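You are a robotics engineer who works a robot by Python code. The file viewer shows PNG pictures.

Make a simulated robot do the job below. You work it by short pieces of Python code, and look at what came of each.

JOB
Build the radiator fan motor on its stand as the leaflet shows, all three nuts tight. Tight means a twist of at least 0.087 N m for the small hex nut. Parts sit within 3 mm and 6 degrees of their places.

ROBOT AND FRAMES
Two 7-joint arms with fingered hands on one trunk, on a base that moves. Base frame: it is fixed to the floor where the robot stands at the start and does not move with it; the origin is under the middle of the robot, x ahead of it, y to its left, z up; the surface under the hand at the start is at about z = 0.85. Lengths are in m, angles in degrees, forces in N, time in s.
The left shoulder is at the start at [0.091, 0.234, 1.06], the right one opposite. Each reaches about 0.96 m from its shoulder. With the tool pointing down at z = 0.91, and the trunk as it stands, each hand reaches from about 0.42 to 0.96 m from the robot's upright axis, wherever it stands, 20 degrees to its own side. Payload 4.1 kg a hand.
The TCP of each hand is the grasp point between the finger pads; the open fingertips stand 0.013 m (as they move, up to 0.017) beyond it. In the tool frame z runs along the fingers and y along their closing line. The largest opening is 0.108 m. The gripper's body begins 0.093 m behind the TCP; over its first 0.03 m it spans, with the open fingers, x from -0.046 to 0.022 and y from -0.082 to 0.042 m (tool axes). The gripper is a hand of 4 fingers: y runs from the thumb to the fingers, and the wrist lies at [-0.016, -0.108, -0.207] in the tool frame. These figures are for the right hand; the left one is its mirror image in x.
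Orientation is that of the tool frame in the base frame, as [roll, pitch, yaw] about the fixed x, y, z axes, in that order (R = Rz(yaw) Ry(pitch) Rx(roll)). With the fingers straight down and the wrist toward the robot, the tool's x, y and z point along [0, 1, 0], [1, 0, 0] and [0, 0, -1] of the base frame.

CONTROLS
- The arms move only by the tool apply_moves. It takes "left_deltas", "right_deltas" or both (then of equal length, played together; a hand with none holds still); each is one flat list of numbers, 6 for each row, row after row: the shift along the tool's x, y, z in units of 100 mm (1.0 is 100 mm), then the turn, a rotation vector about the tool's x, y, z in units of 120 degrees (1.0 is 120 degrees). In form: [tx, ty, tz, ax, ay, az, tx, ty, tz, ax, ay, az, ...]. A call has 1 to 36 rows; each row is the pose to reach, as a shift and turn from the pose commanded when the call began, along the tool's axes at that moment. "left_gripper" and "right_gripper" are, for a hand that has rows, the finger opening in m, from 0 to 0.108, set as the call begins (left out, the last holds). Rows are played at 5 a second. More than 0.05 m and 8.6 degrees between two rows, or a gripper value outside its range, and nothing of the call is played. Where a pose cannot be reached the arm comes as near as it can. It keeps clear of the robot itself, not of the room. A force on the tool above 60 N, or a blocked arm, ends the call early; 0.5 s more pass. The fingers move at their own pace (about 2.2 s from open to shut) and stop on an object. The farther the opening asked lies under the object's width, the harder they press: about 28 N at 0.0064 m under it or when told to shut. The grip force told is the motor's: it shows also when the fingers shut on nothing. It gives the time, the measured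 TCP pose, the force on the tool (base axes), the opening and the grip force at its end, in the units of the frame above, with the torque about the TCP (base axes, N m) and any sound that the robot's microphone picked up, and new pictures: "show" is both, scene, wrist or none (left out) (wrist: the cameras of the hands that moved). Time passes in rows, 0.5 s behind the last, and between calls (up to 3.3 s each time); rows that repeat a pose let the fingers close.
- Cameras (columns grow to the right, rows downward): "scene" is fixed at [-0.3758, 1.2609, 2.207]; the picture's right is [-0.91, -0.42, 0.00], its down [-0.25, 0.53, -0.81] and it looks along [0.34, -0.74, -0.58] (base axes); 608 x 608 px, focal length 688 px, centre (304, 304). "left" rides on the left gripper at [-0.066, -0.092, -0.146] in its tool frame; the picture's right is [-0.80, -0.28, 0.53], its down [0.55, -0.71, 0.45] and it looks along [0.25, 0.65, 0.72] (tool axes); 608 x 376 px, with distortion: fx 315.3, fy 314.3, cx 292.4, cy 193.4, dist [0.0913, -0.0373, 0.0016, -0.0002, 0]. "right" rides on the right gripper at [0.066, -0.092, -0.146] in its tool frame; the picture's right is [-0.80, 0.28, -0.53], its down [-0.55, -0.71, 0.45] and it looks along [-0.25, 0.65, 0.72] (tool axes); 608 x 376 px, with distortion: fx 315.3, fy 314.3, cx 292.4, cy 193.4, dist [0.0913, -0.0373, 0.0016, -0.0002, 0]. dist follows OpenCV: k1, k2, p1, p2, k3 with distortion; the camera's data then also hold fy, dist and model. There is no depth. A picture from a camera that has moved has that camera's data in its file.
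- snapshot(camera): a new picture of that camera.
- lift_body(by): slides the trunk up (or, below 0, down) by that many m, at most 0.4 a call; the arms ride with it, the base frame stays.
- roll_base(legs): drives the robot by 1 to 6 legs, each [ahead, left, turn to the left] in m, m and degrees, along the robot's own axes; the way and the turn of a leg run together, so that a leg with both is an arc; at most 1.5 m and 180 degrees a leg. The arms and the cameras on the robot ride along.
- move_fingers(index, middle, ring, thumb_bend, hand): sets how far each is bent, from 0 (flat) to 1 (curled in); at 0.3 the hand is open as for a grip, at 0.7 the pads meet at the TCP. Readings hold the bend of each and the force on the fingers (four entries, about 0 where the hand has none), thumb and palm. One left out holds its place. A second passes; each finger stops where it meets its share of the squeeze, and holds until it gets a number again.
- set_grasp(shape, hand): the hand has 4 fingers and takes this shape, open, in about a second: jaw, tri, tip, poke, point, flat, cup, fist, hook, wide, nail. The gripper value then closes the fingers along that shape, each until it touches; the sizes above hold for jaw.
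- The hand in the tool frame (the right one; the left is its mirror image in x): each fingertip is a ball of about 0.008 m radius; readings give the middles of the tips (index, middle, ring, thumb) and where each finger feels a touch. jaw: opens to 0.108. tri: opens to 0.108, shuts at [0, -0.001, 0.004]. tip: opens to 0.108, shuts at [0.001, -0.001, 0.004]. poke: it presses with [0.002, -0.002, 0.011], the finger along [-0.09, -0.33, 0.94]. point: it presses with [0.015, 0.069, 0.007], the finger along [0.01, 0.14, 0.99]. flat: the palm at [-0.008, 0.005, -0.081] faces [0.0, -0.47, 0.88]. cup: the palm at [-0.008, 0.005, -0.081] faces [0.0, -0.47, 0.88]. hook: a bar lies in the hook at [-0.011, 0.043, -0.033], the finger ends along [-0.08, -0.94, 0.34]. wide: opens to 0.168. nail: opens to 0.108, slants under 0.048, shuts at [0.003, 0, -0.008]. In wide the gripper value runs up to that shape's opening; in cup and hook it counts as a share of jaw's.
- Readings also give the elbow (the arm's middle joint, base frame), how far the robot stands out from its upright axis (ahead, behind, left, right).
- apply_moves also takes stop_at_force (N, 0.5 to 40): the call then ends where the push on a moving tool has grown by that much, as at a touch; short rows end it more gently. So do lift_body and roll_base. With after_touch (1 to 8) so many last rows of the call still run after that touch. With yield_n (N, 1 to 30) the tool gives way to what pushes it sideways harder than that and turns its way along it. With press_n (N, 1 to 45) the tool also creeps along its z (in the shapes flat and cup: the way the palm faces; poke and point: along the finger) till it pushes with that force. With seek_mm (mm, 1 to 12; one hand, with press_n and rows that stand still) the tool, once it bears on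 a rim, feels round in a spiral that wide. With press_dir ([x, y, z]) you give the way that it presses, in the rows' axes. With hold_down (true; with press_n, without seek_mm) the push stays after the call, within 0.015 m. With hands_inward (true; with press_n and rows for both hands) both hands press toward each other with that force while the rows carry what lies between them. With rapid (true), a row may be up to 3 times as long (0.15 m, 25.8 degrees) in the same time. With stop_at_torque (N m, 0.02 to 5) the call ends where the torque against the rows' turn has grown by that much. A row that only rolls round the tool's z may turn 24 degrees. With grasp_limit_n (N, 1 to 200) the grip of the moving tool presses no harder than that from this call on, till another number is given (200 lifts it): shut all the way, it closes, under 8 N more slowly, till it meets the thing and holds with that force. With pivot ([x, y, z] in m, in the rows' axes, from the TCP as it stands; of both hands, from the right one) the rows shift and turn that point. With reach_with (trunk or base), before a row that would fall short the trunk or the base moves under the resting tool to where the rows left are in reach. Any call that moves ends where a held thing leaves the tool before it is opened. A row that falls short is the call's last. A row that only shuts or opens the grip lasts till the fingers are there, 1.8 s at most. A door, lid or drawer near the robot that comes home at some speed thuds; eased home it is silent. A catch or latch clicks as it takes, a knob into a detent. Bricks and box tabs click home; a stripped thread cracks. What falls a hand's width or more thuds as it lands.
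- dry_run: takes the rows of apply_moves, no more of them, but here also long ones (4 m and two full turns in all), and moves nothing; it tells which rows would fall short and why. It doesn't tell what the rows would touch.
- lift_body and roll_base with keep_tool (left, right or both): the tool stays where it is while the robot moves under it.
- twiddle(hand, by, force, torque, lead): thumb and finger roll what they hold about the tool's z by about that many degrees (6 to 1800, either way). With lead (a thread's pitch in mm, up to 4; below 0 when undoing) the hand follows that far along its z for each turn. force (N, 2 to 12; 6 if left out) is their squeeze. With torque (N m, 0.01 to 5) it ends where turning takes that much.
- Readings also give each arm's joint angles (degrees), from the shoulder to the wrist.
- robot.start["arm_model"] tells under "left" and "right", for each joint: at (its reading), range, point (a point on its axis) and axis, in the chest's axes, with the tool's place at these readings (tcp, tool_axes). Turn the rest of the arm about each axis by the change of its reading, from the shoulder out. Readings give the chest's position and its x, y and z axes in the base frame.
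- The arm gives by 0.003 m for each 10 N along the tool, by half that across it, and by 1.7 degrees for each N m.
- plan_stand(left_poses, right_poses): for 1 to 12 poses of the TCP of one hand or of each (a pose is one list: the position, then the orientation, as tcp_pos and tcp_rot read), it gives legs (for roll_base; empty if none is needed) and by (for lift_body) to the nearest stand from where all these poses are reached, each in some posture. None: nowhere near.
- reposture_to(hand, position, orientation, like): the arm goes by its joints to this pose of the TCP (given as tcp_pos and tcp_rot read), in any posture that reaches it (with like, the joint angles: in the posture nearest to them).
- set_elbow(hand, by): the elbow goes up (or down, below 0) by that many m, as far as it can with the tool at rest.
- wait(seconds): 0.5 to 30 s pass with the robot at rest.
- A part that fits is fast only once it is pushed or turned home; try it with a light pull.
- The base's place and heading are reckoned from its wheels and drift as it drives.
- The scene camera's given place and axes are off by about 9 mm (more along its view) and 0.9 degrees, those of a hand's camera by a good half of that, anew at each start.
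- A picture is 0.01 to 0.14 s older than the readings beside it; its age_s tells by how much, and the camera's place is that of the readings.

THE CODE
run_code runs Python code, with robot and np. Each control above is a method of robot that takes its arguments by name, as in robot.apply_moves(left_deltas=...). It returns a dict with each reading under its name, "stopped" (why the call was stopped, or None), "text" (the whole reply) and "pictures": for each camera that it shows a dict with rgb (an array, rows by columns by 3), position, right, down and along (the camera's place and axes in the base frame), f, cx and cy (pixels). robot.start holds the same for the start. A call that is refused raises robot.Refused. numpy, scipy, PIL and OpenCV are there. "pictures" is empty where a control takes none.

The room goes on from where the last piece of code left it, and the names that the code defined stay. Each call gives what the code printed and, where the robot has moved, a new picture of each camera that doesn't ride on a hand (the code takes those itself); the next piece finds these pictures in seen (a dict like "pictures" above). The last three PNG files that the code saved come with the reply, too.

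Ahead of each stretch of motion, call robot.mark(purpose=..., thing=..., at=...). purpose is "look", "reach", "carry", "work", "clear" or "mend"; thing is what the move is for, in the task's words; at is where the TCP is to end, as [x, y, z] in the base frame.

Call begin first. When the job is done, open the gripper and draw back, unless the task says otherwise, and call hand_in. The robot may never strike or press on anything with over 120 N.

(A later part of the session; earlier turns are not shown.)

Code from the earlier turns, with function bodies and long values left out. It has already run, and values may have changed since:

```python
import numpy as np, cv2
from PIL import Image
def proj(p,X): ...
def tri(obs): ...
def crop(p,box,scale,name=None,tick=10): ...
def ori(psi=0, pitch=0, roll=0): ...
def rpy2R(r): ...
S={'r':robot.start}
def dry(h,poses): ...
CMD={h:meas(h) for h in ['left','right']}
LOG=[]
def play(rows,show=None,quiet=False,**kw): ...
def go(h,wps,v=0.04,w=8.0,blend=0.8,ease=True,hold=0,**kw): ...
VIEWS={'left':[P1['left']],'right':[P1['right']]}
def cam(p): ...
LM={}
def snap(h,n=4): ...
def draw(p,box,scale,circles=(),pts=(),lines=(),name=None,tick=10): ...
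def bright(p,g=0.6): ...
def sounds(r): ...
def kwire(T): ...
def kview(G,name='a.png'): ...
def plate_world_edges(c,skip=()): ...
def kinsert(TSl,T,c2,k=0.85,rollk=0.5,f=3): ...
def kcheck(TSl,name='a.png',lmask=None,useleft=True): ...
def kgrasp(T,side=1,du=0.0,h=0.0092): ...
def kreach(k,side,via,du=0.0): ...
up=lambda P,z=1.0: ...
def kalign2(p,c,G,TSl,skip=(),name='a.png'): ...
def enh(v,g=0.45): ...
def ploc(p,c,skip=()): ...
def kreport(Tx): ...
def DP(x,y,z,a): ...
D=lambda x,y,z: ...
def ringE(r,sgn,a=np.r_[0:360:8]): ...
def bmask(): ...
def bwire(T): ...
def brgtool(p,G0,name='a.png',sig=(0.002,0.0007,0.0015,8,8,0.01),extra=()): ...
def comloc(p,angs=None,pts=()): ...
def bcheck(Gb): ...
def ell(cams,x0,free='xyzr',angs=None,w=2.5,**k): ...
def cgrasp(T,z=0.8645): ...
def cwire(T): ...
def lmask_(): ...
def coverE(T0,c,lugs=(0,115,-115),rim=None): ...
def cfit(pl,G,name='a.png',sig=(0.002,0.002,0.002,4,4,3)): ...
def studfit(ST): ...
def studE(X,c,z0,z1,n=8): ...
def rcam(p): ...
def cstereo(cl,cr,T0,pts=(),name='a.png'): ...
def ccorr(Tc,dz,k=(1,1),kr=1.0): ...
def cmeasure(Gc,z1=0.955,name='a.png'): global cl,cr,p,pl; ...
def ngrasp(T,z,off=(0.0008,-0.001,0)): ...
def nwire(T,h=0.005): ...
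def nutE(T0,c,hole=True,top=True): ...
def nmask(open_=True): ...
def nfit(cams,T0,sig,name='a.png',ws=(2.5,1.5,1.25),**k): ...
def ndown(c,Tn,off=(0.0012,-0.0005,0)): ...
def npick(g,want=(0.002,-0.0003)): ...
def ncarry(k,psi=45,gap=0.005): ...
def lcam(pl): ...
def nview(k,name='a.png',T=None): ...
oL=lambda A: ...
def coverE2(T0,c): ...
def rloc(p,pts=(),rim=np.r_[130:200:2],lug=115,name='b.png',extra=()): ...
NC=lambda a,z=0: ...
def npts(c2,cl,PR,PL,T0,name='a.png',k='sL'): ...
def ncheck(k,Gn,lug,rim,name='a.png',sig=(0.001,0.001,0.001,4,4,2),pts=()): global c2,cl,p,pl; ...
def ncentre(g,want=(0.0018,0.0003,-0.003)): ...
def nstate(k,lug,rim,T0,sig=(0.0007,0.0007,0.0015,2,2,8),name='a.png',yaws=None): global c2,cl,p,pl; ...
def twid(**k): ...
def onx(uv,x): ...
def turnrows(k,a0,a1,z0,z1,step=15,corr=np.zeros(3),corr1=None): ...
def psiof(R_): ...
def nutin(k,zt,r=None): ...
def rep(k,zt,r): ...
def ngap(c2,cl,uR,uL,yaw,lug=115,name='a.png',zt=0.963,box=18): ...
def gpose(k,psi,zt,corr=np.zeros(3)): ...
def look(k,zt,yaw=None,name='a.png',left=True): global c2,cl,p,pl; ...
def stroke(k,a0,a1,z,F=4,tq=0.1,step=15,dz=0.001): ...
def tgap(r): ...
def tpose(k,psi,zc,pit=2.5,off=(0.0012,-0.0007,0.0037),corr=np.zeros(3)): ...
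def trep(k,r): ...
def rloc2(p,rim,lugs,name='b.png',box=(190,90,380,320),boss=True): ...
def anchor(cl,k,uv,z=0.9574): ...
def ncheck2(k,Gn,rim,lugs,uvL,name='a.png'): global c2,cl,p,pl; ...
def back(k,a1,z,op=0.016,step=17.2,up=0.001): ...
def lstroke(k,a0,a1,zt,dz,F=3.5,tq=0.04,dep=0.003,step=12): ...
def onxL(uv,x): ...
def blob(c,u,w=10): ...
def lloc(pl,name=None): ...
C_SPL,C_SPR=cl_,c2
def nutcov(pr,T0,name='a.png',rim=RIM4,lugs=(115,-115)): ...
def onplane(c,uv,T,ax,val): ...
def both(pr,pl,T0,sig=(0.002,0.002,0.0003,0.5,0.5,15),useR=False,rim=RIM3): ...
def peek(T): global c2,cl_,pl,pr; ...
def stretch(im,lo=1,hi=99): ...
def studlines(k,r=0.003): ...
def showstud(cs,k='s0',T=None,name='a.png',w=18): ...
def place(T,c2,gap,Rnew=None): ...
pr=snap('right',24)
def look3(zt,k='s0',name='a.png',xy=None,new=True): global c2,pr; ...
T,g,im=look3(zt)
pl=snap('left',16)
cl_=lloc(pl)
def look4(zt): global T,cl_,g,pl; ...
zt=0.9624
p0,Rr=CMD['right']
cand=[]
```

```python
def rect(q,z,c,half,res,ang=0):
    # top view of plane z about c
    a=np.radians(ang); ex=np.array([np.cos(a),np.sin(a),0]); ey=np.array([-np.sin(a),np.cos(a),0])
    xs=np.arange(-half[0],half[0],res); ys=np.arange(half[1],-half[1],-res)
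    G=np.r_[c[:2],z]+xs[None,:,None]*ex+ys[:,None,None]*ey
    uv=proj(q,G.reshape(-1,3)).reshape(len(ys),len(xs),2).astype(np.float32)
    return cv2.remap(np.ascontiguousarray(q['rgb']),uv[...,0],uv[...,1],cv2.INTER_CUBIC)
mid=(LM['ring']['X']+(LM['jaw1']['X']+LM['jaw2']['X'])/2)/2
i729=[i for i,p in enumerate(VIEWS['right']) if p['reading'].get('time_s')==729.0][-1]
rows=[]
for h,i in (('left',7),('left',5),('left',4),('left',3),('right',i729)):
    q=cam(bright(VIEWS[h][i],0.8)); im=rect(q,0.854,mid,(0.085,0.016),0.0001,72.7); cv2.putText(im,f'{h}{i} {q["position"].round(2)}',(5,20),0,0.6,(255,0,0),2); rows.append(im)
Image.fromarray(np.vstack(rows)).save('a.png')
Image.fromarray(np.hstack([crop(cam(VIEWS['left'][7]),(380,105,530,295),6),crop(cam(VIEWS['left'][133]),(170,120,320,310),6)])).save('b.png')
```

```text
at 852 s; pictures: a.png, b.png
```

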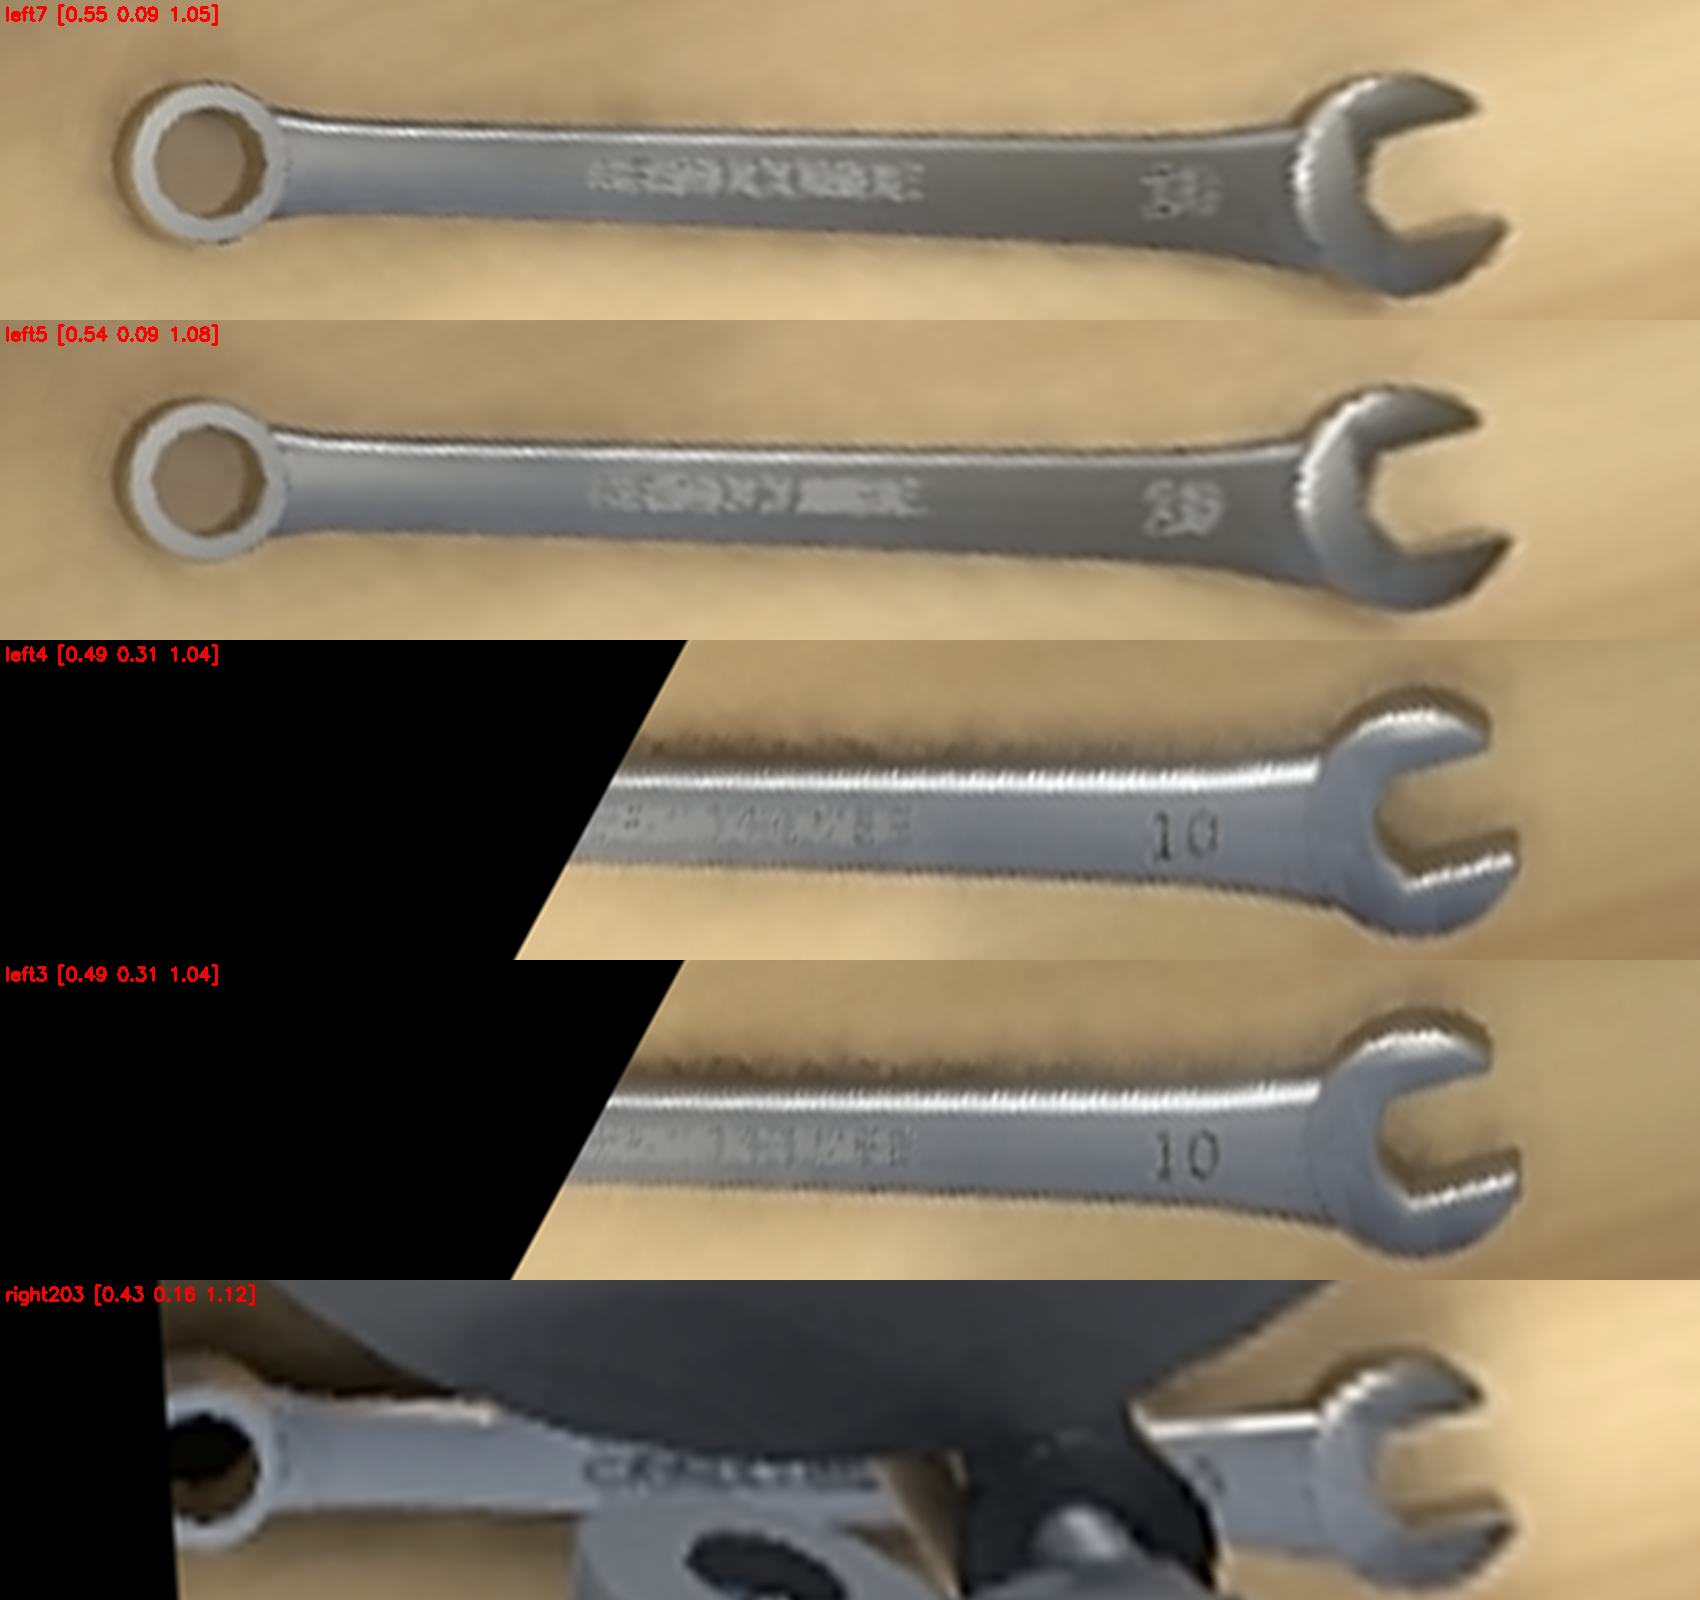

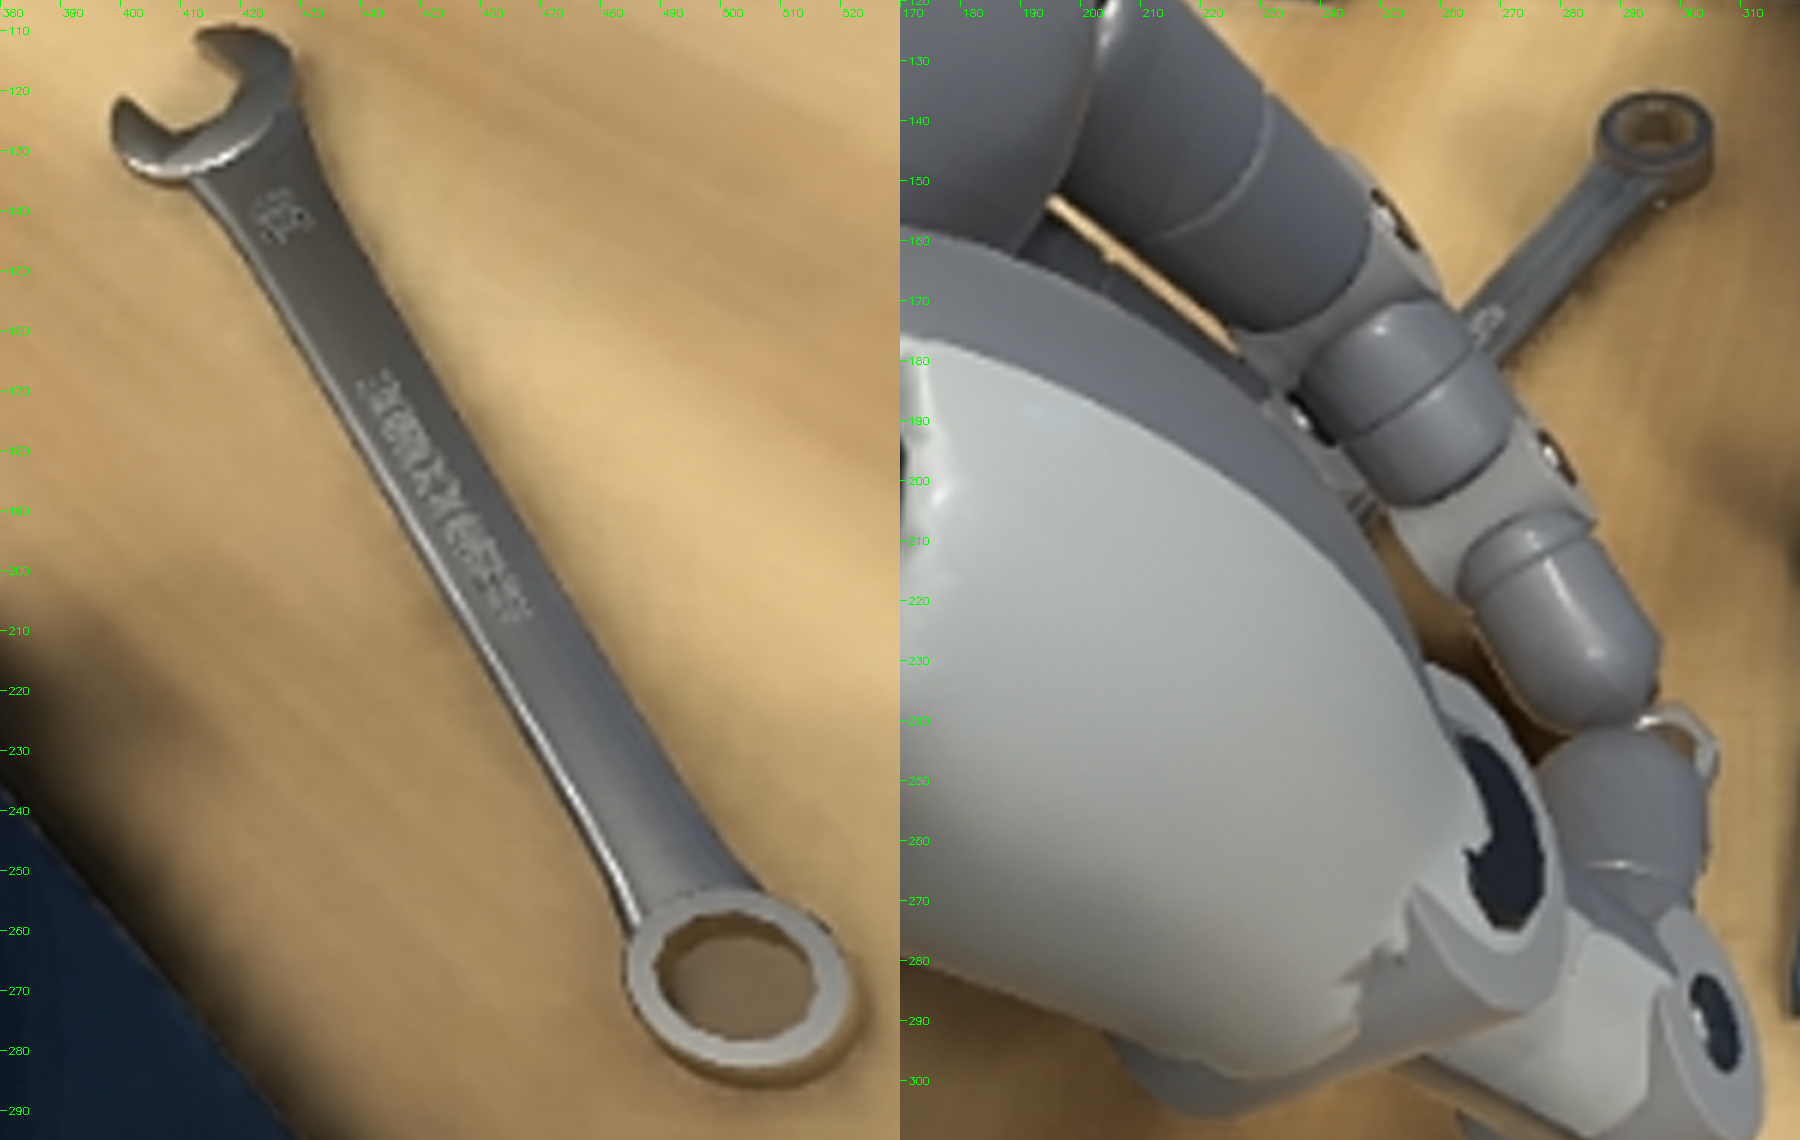

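```python
def arc_poses(P0,a0,P1,a1,n=12): return [(P0+(P1-P0)*t,ori(a0+(a1-a0)*t)) for t in np.linspace(0,1,n+1)[1:]]
pL=CMD['left'][0]; Pg=np.array([0.604,0.238,0.8515])
for a in (-17,-120,-150,-170,-197):
    t=dry('left',arc_poses(pL,-23,np.array([0.62,0.30,0.98]),a)+[(Pg+[0,0,0.05],ori(a)),(Pg,ori(a))]); print(a,t[:420].split('\n')[0])
t=dry('left',arc_poses(pL,-23,np.array([0.62,0.30,0.98]),163)+[(Pg+[0,0,0.05],ori(163)),(Pg,ori(163))]); print(163,t[:420].split('\n')[0])
am=robot.start['arm_model']['left']; print(am)
```

```text
-17 every row is in reach
-120 every row is in reach
-150 every row is in reach
-170 left hand would fall short: row 12 (row 12: joint 5, 6 at its end (1 is at the shoulder); short by 0.012 m and 11.0 degrees; another posture of the arm reaches the last pose; with reach_with the robot looks for a place from which the rows are in reach)
-197 left hand would fall short: row 12 (row 12: joint 6, 7 at its end (1 is at the shoulder); short by 0.008 m and 7.0 degrees; another posture of the arm reaches the last pose; with reach_with the robot looks for a place from which the rows are in reach)
163 left hand would fall short: row 6, 7, 8, 9, 10, 11, 12 (row 6: the arm would meet the other arm; short by 0.003 m and 4.0 degrees; another posture of the arm reaches the last pose; with reach_with the robot looks for a place from which the rows are in reach)
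{'at': [77.27, 63.31, -25.98, 113.12, 75.52, -110.95, 56.01], 'range': [[-66.0, 170.0], [-23.0, 147.0], [-147.0, 147.0], [2.0, 144.0], [-164.0, 164.0], [-115.0, 115.0], [-172.0, 172.0]], 'point': [[0.0657, 0.1658, 0.0006], [0.0869, 0.2344, 0.0168], [0.1645, 0.3186, 0.0248], [0.3615, 0.4986, 0.0651], [0.4082, 0.4316, 0.1391], [0.4955, 0.2942, 0.3069], [0.5289, 0.2942, 0.2632]], 'axis': [[0.0012, -0.9554, -0.2954], [0.2166, -0.2882, 0.9328], [-0.6758, -0.7338, -0.0698], [0.5385, -0.4268, -0.7266], [-0.1975, 0.7743, -0.6012], [-0.6585, -0.5591, -0.5037], [-0.6075, -0.0001, 0.7943]], 'slides': [False, False, False, False, False, False, False], 'tcp': [0.6052, 0.278, 0.1007], 'tool_axes': [[0.0, 1.0, 0.0001], [1.0, 0.0, 0.0072], [0.0072, 0.0001, -1.0]]}
at 852 s; pictures: scene
```

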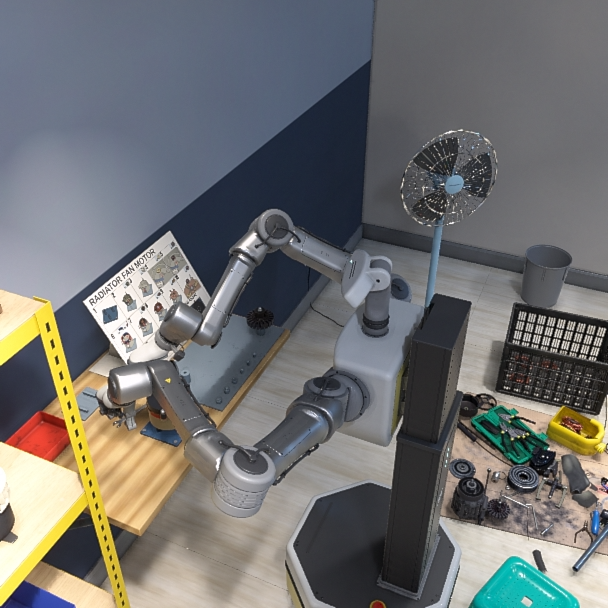

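```python
q7=cam(bright(VIEWS['left'][7],0.8)); q4=cam(bright(VIEWS['left'][4],0.8)); q133=cam(bright(VIEWS['left'][133],0.7)); q729=cam(VIEWS['right'][i729])
X,res=tri([(q7,(502.8,267.8)),(q133,(295.7,141.7)),(C_SPR,(271.2,241.5))]); print('ring top',X,res)
def grid(im,res,half,step=0.002):
    im=im.copy(); H,W=im.shape[:2]
    for k in range(-20,21):
        x=int(round((k*step+half[0])/res)); y=int(round((half[1]-k*step)/res))
        if 0<=x<W: cv2.line(im,(x,0),(x,8),(0,255,0),1); cv2.putText(im,str(k*2),(x-6,20),0,0.4,(0,255,0),1)
        if 0<=y<H: cv2.line(im,(0,y),(8,y),(0,255,0),1); cv2.putText(im,str(k*2),(10,y+4),0,0.4,(0,255,0),1)
    return im
J0=np.array([0.6125,0.2600]); ims=[]
for q in (q7,q4,q729):
    ims.append(grid(rect(q,0.8555,J0,(0.015,0.015),0.00005,72),0.00005,(0.015,0.015)))
im2=[grid(rect(q,0.8572,X,(0.015,0.015),0.00005,72),0.00005,(0.015,0.015)) for q in (q7,q133,C_SPR)]
Image.fromarray(np.vstack([np.hstack(ims),np.hstack(im2)])).save('a.png'); RING0=X
print([q['position'].round(3) for q in (q7,q4,q729,q133,C_SPR)])
```

```text
ring top [0.57470595 0.14271473 0.85709379] [array([-0.5,  1. ]), array([0.4, 0.8]), array([ 1. , -0.3])]
[array([0.554, 0.091, 1.051]), array([0.489, 0.31 , 1.036]), array([0.429, 0.163, 1.118]), array([0.532, 0.341, 1.017]), array([0.373, 0.081, 1.153])]
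at 852 s; pictures: a.png
```

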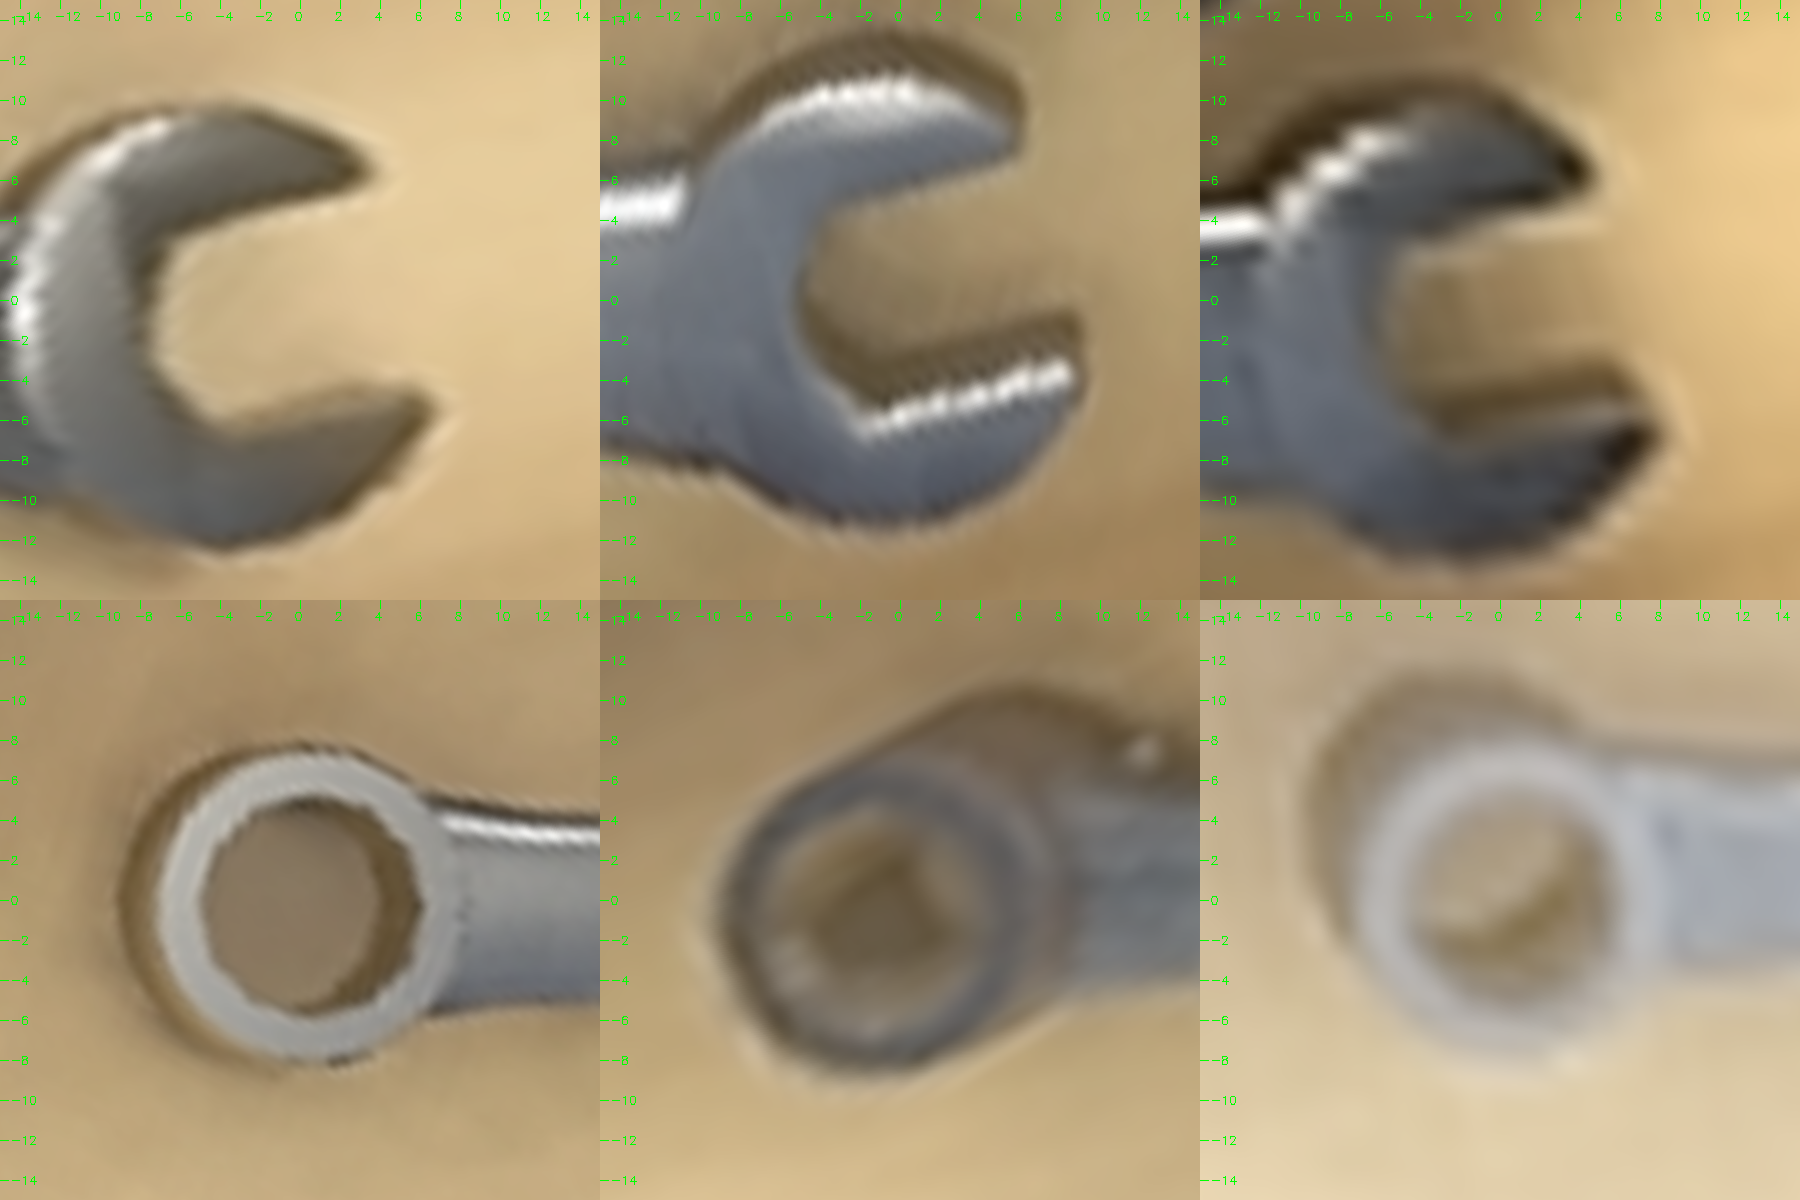

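```python
f=lambda a:None if a is None else (np.array(a)*1000).round(1).tolist()
for i in range(193,229):
    r_=LOG[i]; t=r_.get('right_touch') or [None]*4
    print(i,r_['time_s'],r_['right_shape'],r_['right_tcp_pos'],'psi %.0f'%psiof(rpy2R(r_['right_tcp_rot'])),'op',r_['right_opening'],'gf',r_['right_gripper_force'],'F',r_['right_force'],'T',r_['right_wrist_torque'],'ff',[r_['right_finger forces'][k] for k in (0,4)],'tips',f(r_['right_fingertips'][0]),f(r_['right_fingertips'][3]),'touch',f(t[0]),f(t[3]),r_['stopped'])
for i in range(193,229):
    tx=LOG[i]['text']
    if 'roll' in tx or 'twid' in tx or 'stroke' in tx: print(i,[l for l in tx.split('\n') if not l.startswith(('left','right_','chest','robot','stands','trunk'))])
```

```text
193 467.9 nail [0.4581, 0.2568, 0.9603] psi 105 op 0.0171 gf 0.1 F [-0.2, 0.3, 1.3] T [0.04, 0.02, 0.02] ff [0.1, 0.0] tips [1.4, 15.8, -7.0] [1.9, -17.2, -9.1] touch None None None
194 471.9 nail [0.4557, 0.2539, 0.9603] psi -15 op 0.0019 gf 5.4 F [1.0, 0.6, 3.7] T [0.04, -0.01, 0.01] ff [6.2, 6.8] tips [3.9, 5.0, -8.9] [2.1, -9.5, -10.2] touch [1.9, 3.1, -3.2] [0.7, -5.8, -3.2] None
195 475.2 nail [0.4577, 0.2561, 0.9602] psi 105 op 0.0165 gf 0.1 F [-0.2, -0.1, -0.8] T [0.01, 0.0, -0.04] ff [0.0, 0.0] tips [1.3, 17.6, -6.2] [1.5, -16.3, -8.5] touch None None None
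196 476.3 nail [0.4583, 0.2568, 0.9834] psi 105 op 0.0165 gf 0.1 F [0.0, 0.8, 0.2] T [0.0, 0.03, -0.01] ff [0.0, 0.1] tips [1.3, 17.6, -6.2] [1.5, -16.3, -8.5] touch None None None
197 477.2 tip [0.4584, 0.2566, 0.9832] psi 105 op 0.1011 gf 0.1 F [-0.6, -0.5, 0.1] T [-0.02, -0.03, 0.04] ff [0.1, 0.1] tips [-0.7, 61.6, 2.8] [-7.3, -59.2, 2.1] touch None None None
198 481.5 tip [0.4576, 0.2552, 0.9767] psi 105 op 0.0183 gf 0.1 F [0.0, -0.7, 0.0] T [-0.01, 0.01, 0.01] ff [0.0, 0.1] tips [0.2, 17.3, 3.9] [-1.6, -18.7, 3.4] touch None None None
199 482.6 tip [0.4544, 0.2555, 0.971] psi 105 op 0.0182 gf 0.1 F [-0.4, -0.7, 4.1] T [-0.13, 0.01, -0.03] ff [0.1, 0.3] tips [0.2, 17.3, 3.9] [-0.1, -17.2, 3.1] touch None [2.9, -20.1, 13.3] None
200 486.1 tip [0.4569, 0.2561, 0.9722] psi -15 op 0.001 gf 4.3 F [-0.8, 0.0, 6.0] T [0.01, -0.02, 0.0] ff [3.8, 5.3] tips [2.0, 3.5, 3.3] [1.8, -4.9, 1.8] touch [1.2, 2.5, 8.3] [0.8, -6.2, 9.5] None
201 490.1 tip [0.4529, 0.2562, 0.9715] psi 105 op 0.018 gf 0.0 F [0.0, -0.1, -0.2] T [0.02, 0.0, 0.01] ff [0.0, 0.1] tips [0.5, 16.1, 4.8] [-0.1, -16.9, 3.3] touch None None None
202 492.2 tip [0.4563, 0.255, 0.9696] psi 47 op 0.0135 gf 0.0 F [-5.1, -3.1, 22.7] T [-0.11, 0.55, -0.19] ff [0.0, 0.1] tips [0.6, 14.5, 5.1] [0.0, -15.8, 3.6] touch None None None
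203 495.8 tip [0.4581, 0.257, 0.9868] psi 69 op 0.014 gf 0.0 F [-0.6, -0.8, 0.2] T [0.0, 0.02, 0.01] ff [0.0, 0.0] tips [0.6, 14.5, 5.1] [0.0, -15.8, 3.6] touch None None None
204 496.6 nail [0.458, 0.2569, 0.9868] psi 69 op 0.1043 gf 0.1 F [0.0, -0.1, 0.3] T [0.0, 0.01, 0.01] ff [0.1, 0.0] tips [0.0, 58.2, 4.0] [-6.8, -59.6, 1.9] touch None None None
205 499.4 nail [0.4571, 0.2556, 0.9613] psi 105 op 0.0167 gf 0.0 F [-0.1, 0.1, 0.3] T [0.03, 0.01, -0.02] ff [0.1, 0.0] tips [2.1, 16.2, -7.5] [1.1, -17.3, -9.6] touch None None None
206 500.9 nail [0.457, 0.2556, 0.9622] psi 105 op 0.0028 gf 4.0 F [-0.4, 1.9, 1.4] T [0.04, -0.02, 0.0] ff [4.4, 3.0] tips [2.5, 10.1, -6.8] [1.7, -10.4, -9.7] touch [2.2, 6.3, -1.1] [3.6, -5.4, -1.2] None
207 503.5 nail [0.4547, 0.2545, 0.9626] psi -15 op 0.0014 gf 6.1 F [1.7, -1.7, 7.4] T [0.06, -0.03, 0.02] ff [9.0, 5.6] tips [3.3, 5.8, -9.6] [2.1, -7.6, -8.8] touch [3.4, 1.9, -2.1] [2.7, -4.0, -2.4] None
208 507.8 nail [0.4567, 0.2551, 0.9601] psi 105 op 0.0168 gf 0.1 F [-0.1, -0.2, 0.7] T [0.02, 0.01, -0.02] ff [0.0, 0.0] tips [2.1, 15.0, -8.2] [1.1, -15.9, -9.3] touch None None None
209 509.1 nail [0.4583, 0.2558, 0.9608] psi 105 op 0.0003 gf 9.4 F [1.3, -0.4, 4.9] T [0.04, 0.04, 0.03] ff [8.5, 6.6] tips [3.9, 6.4, -8.1] [2.1, -8.9, -8.6] touch [2.2, 4.2, -0.2] [5.3, -3.8, -1.4] None
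210 510.6 nail [0.4568, 0.255, 0.9594] psi 75 op 0.0002 gf 9.6 F [0.6, -1.1, 4.5] T [0.01, 0.01, 0.02] ff [11.8, 10.7] tips [2.9, 5.8, -8.5] [2.1, -8.9, -8.6] touch [2.4, 3.9, -1.4] [3.2, -6.0, -1.5] None
211 512.1 nail [0.4563, 0.2548, 0.9591] psi 45 op 0.0002 gf 9.8 F [-1.0, -2.8, 5.7] T [0.01, -0.03, -0.02] ff [7.4, 11.3] tips [2.9, 5.8, -8.5] [2.1, -8.6, -7.9] touch [1.5, 2.9, -1.3] [3.5, -4.8, -0.8] None
212 514.8 nail [0.4553, 0.2552, 0.959] psi -15 op 0.0002 gf 9.8 F [-1.2, -2.6, 6.8] T [0.02, 0.01, 0.02] ff [7.6, 10.4] tips [3.7, 4.9, -8.6] [2.5, -7.7, -9.4] touch [1.3, 1.4, -1.4] [1.3, -4.0, -2.3] None
213 518.7 nail [0.4554, 0.2549, 0.9594] psi 105 op 0.0166 gf 0.1 F [-0.8, 0.6, 1.0] T [-0.02, 0.02, 0.0] ff [0.0, 0.1] tips [2.3, 14.1, -6.5] [1.3, -16.7, -9.2] touch None None None
214 520.2 nail [0.4561, 0.2561, 0.9594] psi 97 op 0.0045 gf 3.3 F [0.1, -0.2, 1.8] T [0.04, 0.0, 0.01] ff [2.3, 2.6] tips [2.7, 10.4, -7.1] [2.0, -9.5, -9.1] touch [2.1, 6.1, -2.5] [1.7, -3.6, -2.9] None
215 522.5 nail [0.4557, 0.2563, 0.9594] psi 37 op 0.0044 gf 3.1 F [0.7, -0.3, 2.2] T [0.01, -0.04, 0.03] ff [2.4, 3.4] tips [2.5, 8.5, -8.3] [2.0, -9.5, -9.1] touch [1.2, 5.7, -1.4] [2.7, -5.6, -2.6] None
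216 524.7 nail [0.4544, 0.2556, 0.9608] psi -10 op 0.004 gf 3.2 F [-2.9, -1.0, 2.5] T [0.01, 0.01, 0.01] ff [1.8, 4.1] tips [2.5, 8.5, -8.3] [1.4, -10.6, -8.7] touch [0.7, 5.3, -0.8] [2.8, -6.1, -2.2] None
217 528.0 nail [0.4562, 0.2568, 0.9584] psi 105 op 0.0166 gf 0.2 F [0.1, -0.2, 0.4] T [0.03, -0.03, 0.01] ff [0.1, 0.0] tips [2.0, 16.0, -6.7] [1.1, -15.4, -9.4] touch None None None
218 531.9 nail [0.4552, 0.2531, 0.9609] psi 5 op 0.0027 gf 2.6 F [-0.7, -1.0, 2.4] T [0.0, 0.04, 0.03] ff [3.2, 4.3] tips [3.2, 9.1, -8.4] [2.4, -11.1, -7.9] touch [1.7, 5.2, 0.0] [2.0, -7.0, -0.4] None
219 535.0 nail [0.4562, 0.2559, 0.959] psi 105 op 0.0181 gf 0.0 F [-0.7, -0.4, -0.1] T [-0.01, 0.0, 0.02] ff [0.0, 0.0] tips [2.1, 16.1, -7.0] [0.5, -16.8, -9.2] touch None None None
220 536.5 nail [0.4563, 0.2561, 0.9888] psi 77 op 0.0181 gf 0.2 F [0.0, -0.9, 0.2] T [-0.01, 0.0, 0.05] ff [0.0, 0.0] tips [2.1, 16.1, -7.0] [0.5, -16.8, -9.2] touch None None None
221 537.4 tip [0.4565, 0.2563, 0.9883] psi 77 op 0.1034 gf 0.1 F [-0.2, 0.0, -0.2] T [-0.03, 0.03, -0.04] ff [0.0, 0.1] tips [-0.1, 59.9, 3.0] [-6.8, -59.2, 3.3] touch None None None
222 539.9 tip [0.4563, 0.2553, 0.9718] psi 34 op 0.0182 gf 0.0 F [0.4, 0.5, 0.0] T [-0.01, 0.0, -0.02] ff [0.1, 0.1] tips [1.1, 12.9, 3.6] [-0.3, -17.1, 3.2] touch None None None
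223 541.0 tip [0.4553, 0.2557, 0.967] psi 34 op 0.0145 gf 0.0 F [0.7, -1.0, -0.4] T [0.01, -0.02, -0.01] ff [0.0, 0.2] tips [-0.4, 14.7, 3.4] [0.1, -16.0, 3.0] touch None None None
224 542.1 tip [0.4547, 0.2574, 0.9724] psi 34 op 0.0018 gf 5.1 F [1.8, 3.2, 14.6] T [0.09, 0.01, -0.01] ff [16.6, 9.0] tips [3.0, 3.5, 3.4] [1.7, -6.2, 2.3] touch [1.8, 1.0, 7.9] [0.8, -1.4, 4.2] None
225 543.6 tip [0.456, 0.2535, 0.9666] psi 34 op 0.0072 gf 0.1 F [-0.6, -0.5, 0.1] T [0.03, -0.03, -0.01] ff [0.0, 0.3] tips [0.8, 13.0, 5.1] [-2.5, -22.8, 4.8] touch None [-8.3, -21.7, 7.4] None
226 544.3 tip [0.4559, 0.2559, 0.9705] psi 34 op 0.005 gf 3.8 F [-4.5, 4.1, 19.2] T [0.61, 0.18, 0.06] ff [0.1, 0.1] tips [1.3, 5.9, 3.5] [0.9, -9.7, 3.0] touch None None None
227 545.6 tip [0.4573, 0.2553, 0.9922] psi 39 op 0.0195 gf 0.0 F [-0.1, 0.4, -0.9] T [-0.01, 0.0, 0.02] ff [0.0, 0.0] tips [0.4, 17.2, 4.0] [0.3, -18.2, 2.7] touch None None None
228 546.5 nail [0.457, 0.2548, 0.9922] psi 39 op 0.1021 gf 0.1 F [0.4, -0.4, -0.3] T [0.01, 0.02, -0.02] ff [0.0, 0.0] tips [1.3, 56.4, 4.4] [-7.9, -60.3, 1.7] touch None None None
at 852 s; pictures: none, as the robot has not moved
```

```python
rows=[]
for i,r_ in enumerate(LOG):
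    for h in ('right','left'):
        t=r_.get(h+'_touch')
        if not t: continue
        for k,fi in ((0,0),(3,4)):
            if t[k] is None: continue
            d=(np.array(t[k])-np.array(r_[h+'_fingertips'][k]))*1000
            if k==3: d[1]*=-1
            rows.append((i,r_['time_s'],h[0],r_[h+'_shape'],'idx' if k==0 else 'thb',r_[h+'_finger forces'][fi],r_[h+'_opening'],np.linalg.norm(d),d))
last=None
for x in rows:
    if x[1]<395 and x[4]=='idx':
        key=(x[2],x[3],round(x[6]*300))
        if key==last and x[0]%3: continue
        last=key; print(x[0],x[1],x[2],x[3],x[4],'F',x[5],'op',x[6],'dist %.1f'%x[7],x[8].round(1))
```

```text
3 10.3 l wide idx F 21.1 op 0.0985 dist 27.2 [  0.7  -7.1 -26.2]
4 14.4 l wide idx F 14.7 op 0.0978 dist 27.0 [  1.7  -6.5 -26.2]
6 18.2 l wide idx F 14.5 op 0.0958 dist 26.8 [  0.5  -7.1 -25.8]
8 22.0 l wide idx F 18.9 op 0.099 dist 28.1 [  0.7  -8.2 -26.9]
9 23.3 l wide idx F 17.7 op 0.0991 dist 26.9 [  1.   -7.6 -25.8]
16 55.7 r tip idx F 12.6 op 0.0218 dist 5.5 [-0.8 -5.4 -0.1]
18 62.5 r tip idx F 13.7 op 0.0215 dist 5.2 [-0.2 -5.2  0.3]
25 74.8 r nail idx F 2.8 op 0.0317 dist 8.3 [ 4.2 -1.2  7.1]
26 77.6 r nail idx F 6.7 op 0.0131 dist 7.8 [-1.  -3.9  6.7]
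27 81.4 r nail idx F 4.3 op 0.0124 dist 9.0 [-5.5 -3.4  6.2]
33 91.7 r tip idx F 6.7 op 0.0178 dist 4.6 [-0.5 -4.6  0.4]
36 98.3 r tip idx F 6.9 op 0.0182 dist 5.2 [-1.2 -5.1 -0.3]
41 106.6 r tip idx F 2.8 op 0.0144 dist 8.3 [-2.3  0.5  8. ]
44 110.2 r tip idx F 0.8 op 0.0268 dist 9.9 [2.6 1.5 9.4]
45 111.6 r tip idx F 2.6 op 0.0288 dist 9.2 [ 1.8 -0.3  9. ]
46 114.1 r tip idx F 7.0 op 0.0096 dist 7.7 [-2.9 -0.3  7.1]
50 120.3 r tip idx F 7.0 op 0.0208 dist 5.0 [-0.4 -5.   0.1]
51 124.6 r tip idx F 6.0 op 0.018 dist 5.4 [-0.8 -5.3  0. ]
56 130.9 r tip idx F 11.1 op 0.0 dist 5.9 [1.9 1.4 5.4]
59 137.4 r tip idx F 11.1 op 0.0029 dist 4.2 [ 0.1 -4.1  1. ]
60 141.9 r tip idx F 13.6 op 0.0023 dist 4.1 [-0.3 -4.1  0.4]
66 153.0 r tip idx F 13.2 op 0.0027 dist 3.9 [-0.3 -3.9 -0.3]
72 166.4 r tip idx F 12.0 op 0.0012 dist 4.0 [-0.8 -3.9 -0.3]
75 176.2 r tip idx F 15.9 op 0.0001 dist 4.5 [-0.1 -4.4 -0.9]
79 184.4 r tip idx F 15.4 op 0.0029 dist 5.1 [ 1.2 -4.9  0.4]
81 189.8 r tip idx F 15.8 op 0.0017 dist 3.7 [ 0.3 -3.6 -0.8]
86 200.3 r tri idx F 4.0 op 0.0282 dist 4.4 [-1.6 -4.  -1.1]
87 202.6 r tri idx F 12.7 op 0.0222 dist 5.5 [-0.9 -5.4 -0.6]
90 207.9 r tri idx F 14.3 op 0.0222 dist 5.4 [-1.7 -5.  -1.1]
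97 222.7 l wide idx F 6.5 op 0.1044 dist 7.8 [ 0.8 -5.2 -5.7]
102 233.8 l wide idx F 4.8 op 0.1036 dist 8.2 [ 1.6 -6.6 -4.6]
103 236.2 l wide idx F 4.4 op 0.1075 dist 7.6 [ 0.9 -6.  -4.6]
105 242.8 l wide idx F 4.3 op 0.1069 dist 5.8 [ 0.9 -5.7 -0.9]
107 246.2 l wide idx F 3.5 op 0.1013 dist 4.6 [ 1.1 -3.5 -2.7]
111 254.9 r tip idx F 1.8 op 0.0041 dist 6.1 [-0.2 -6.1  0.2]
112 256.2 r tip idx F 8.1 op 0.0076 dist 4.9 [ 0.5 -4.8  0.5]
113 263.5 r tip idx F 7.9 op 0.009 dist 4.7 [ 0.  -4.7  0.4]
114 265.4 r tip idx F 7.4 op 0.0074 dist 2.8 [-0.8 -2.5  0.9]
119 273.9 r tip idx F 9.6 op 0.0037 dist 4.7 [-0.5 -4.6  0.7]
120 277.6 r tip idx F 9.7 op 0.0031 dist 4.8 [ 0.  -4.7  0.7]
123 280.3 r tip idx F 9.2 op 0.0029 dist 4.1 [ 0.3 -4.  -1. ]
126 283.9 r tip idx F 8.2 op 0.0033 dist 2.3 [-0.9 -2.   0.7]
132 301.4 r tip idx F 9.1 op 0.0033 dist 5.3 [ 0.6 -5.3 -0.4]
135 305.2 r tip idx F 7.0 op 0.0036 dist 2.5 [-0.9 -2.3  0.5]
139 314.9 r tip idx F 6.9 op 0.0095 dist 5.1 [-0.5 -5.1  0.3]
141 321.1 r tip idx F 7.0 op 0.0096 dist 5.5 [-0.7 -5.4 -0.4]
143 324.1 r tip idx F 5.5 op 0.0083 dist 2.1 [ 0.4 -2.1 -0.1]
144 325.3 r tip idx F 5.6 op 0.0094 dist 1.0 [ 0.2 -1.   0. ]
149 335.1 r nail idx F 2.2 op 0.0333 dist 10.6 [ 4.1 -2.8  9.4]
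150 337.0 r nail idx F 5.2 op 0.0182 dist 6.9 [ 1.  -5.9  3.4]
151 338.3 r nail idx F 3.1 op 0.0149 dist 9.1 [-4.3 -4.3  6.8]
153 343.2 r nail idx F 2.3 op 0.0132 dist 8.0 [-0.4 -1.6  7.8]
156 346.2 r nail idx F 6.3 op 0.0136 dist 7.4 [ 0.8 -2.1  7. ]
159 353.0 l wide idx F 6.1 op 0.1018 dist 10.7 [ 1.6 -6.7 -8.2]
162 359.2 l wide idx F 6.9 op 0.1063 dist 11.1 [ 1.5 -6.9 -8.6]
167 374.6 r nail idx F 2.8 op 0.0211 dist 9.6 [ 3.1 -3.   8.6]
168 377.3 r nail idx F 4.6 op 0.0042 dist 7.0 [-1.4 -4.8  4.9]
171 383.2 r nail idx F 4.4 op 0.003 dist 6.9 [-2.6 -2.3  6. ]
at 852 s; pictures: none, as the robot has not moved
```

```python
GT=np.array([0.0012,-0.0005,0]); R_=ori(110); S0=np.array([0.5405,0.2004])
p0,Rr=CMD['right']; Pu=np.r_[S0,0.988]-R_@GT-np.array([0.0012,0.0009,0])
robot.mark(purpose='reach',thing='third hex nut (to tighten it with the pads)',at=[0.5405,0.2004,0.970])
r=go('right',[(p0+[0,0,0.008],ori(36)),(Pu,ori(95))],v=0.01,w=8.3,blend=0.4,quiet=True)
r=robot.set_grasp(shape='tip',hand='right'); S['r']=r; LOG.append(r)
Ph=Pu.copy(); Ph[2]=0.9765
ps=[(Pu,ori(95+15*(i+1)/5)) for i in range(5)]+[(Pu+(Ph-Pu)*t,R_) for t in (0.1,0.3,0.55,0.8,1.0)]
r=play({'right':ps},right_gripper=0.014); sounds(r); print(r['right_fingertips'])
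pr=snap('right',16); pl=snap('left',16)
Image.fromarray(np.hstack([crop(cam(bright(pr,0.55)),(240,190,370,320),7),crop(cam(bright(pl,0.55)),(345,10,475,140),7)])).save('a.png')
```

```text
t=857.6 stopped=None
 right p=[0.5398, 0.2013, 0.9754] rpy=[-180.0, 0.0, -160.1] psi=109.9 F=[0.6, -0.1, -0.5] T=[0.02, -0.01, -0.01] open=0.0149 gf=0.1 elbow=[0.4077, -0.1885, 1.1502] q=[105.2, 8.6, -66.2, 59.9, 120.3, -69.4, -38.3]
  right joints allow a turn about the tool's z of: [90.0, -20.0]
  meas-cmd right [-0.5  0.9 -1.1] [-0.  -0.  -0.1]
[[0.0016, 0.0139, 0.0039], [-0.0098, -0.0039, -0.0515], [-0.0276, -0.0066, -0.0586], [-0.0003, -0.0171, 0.0031]]
at 858 s; pictures: scene, a.png
```

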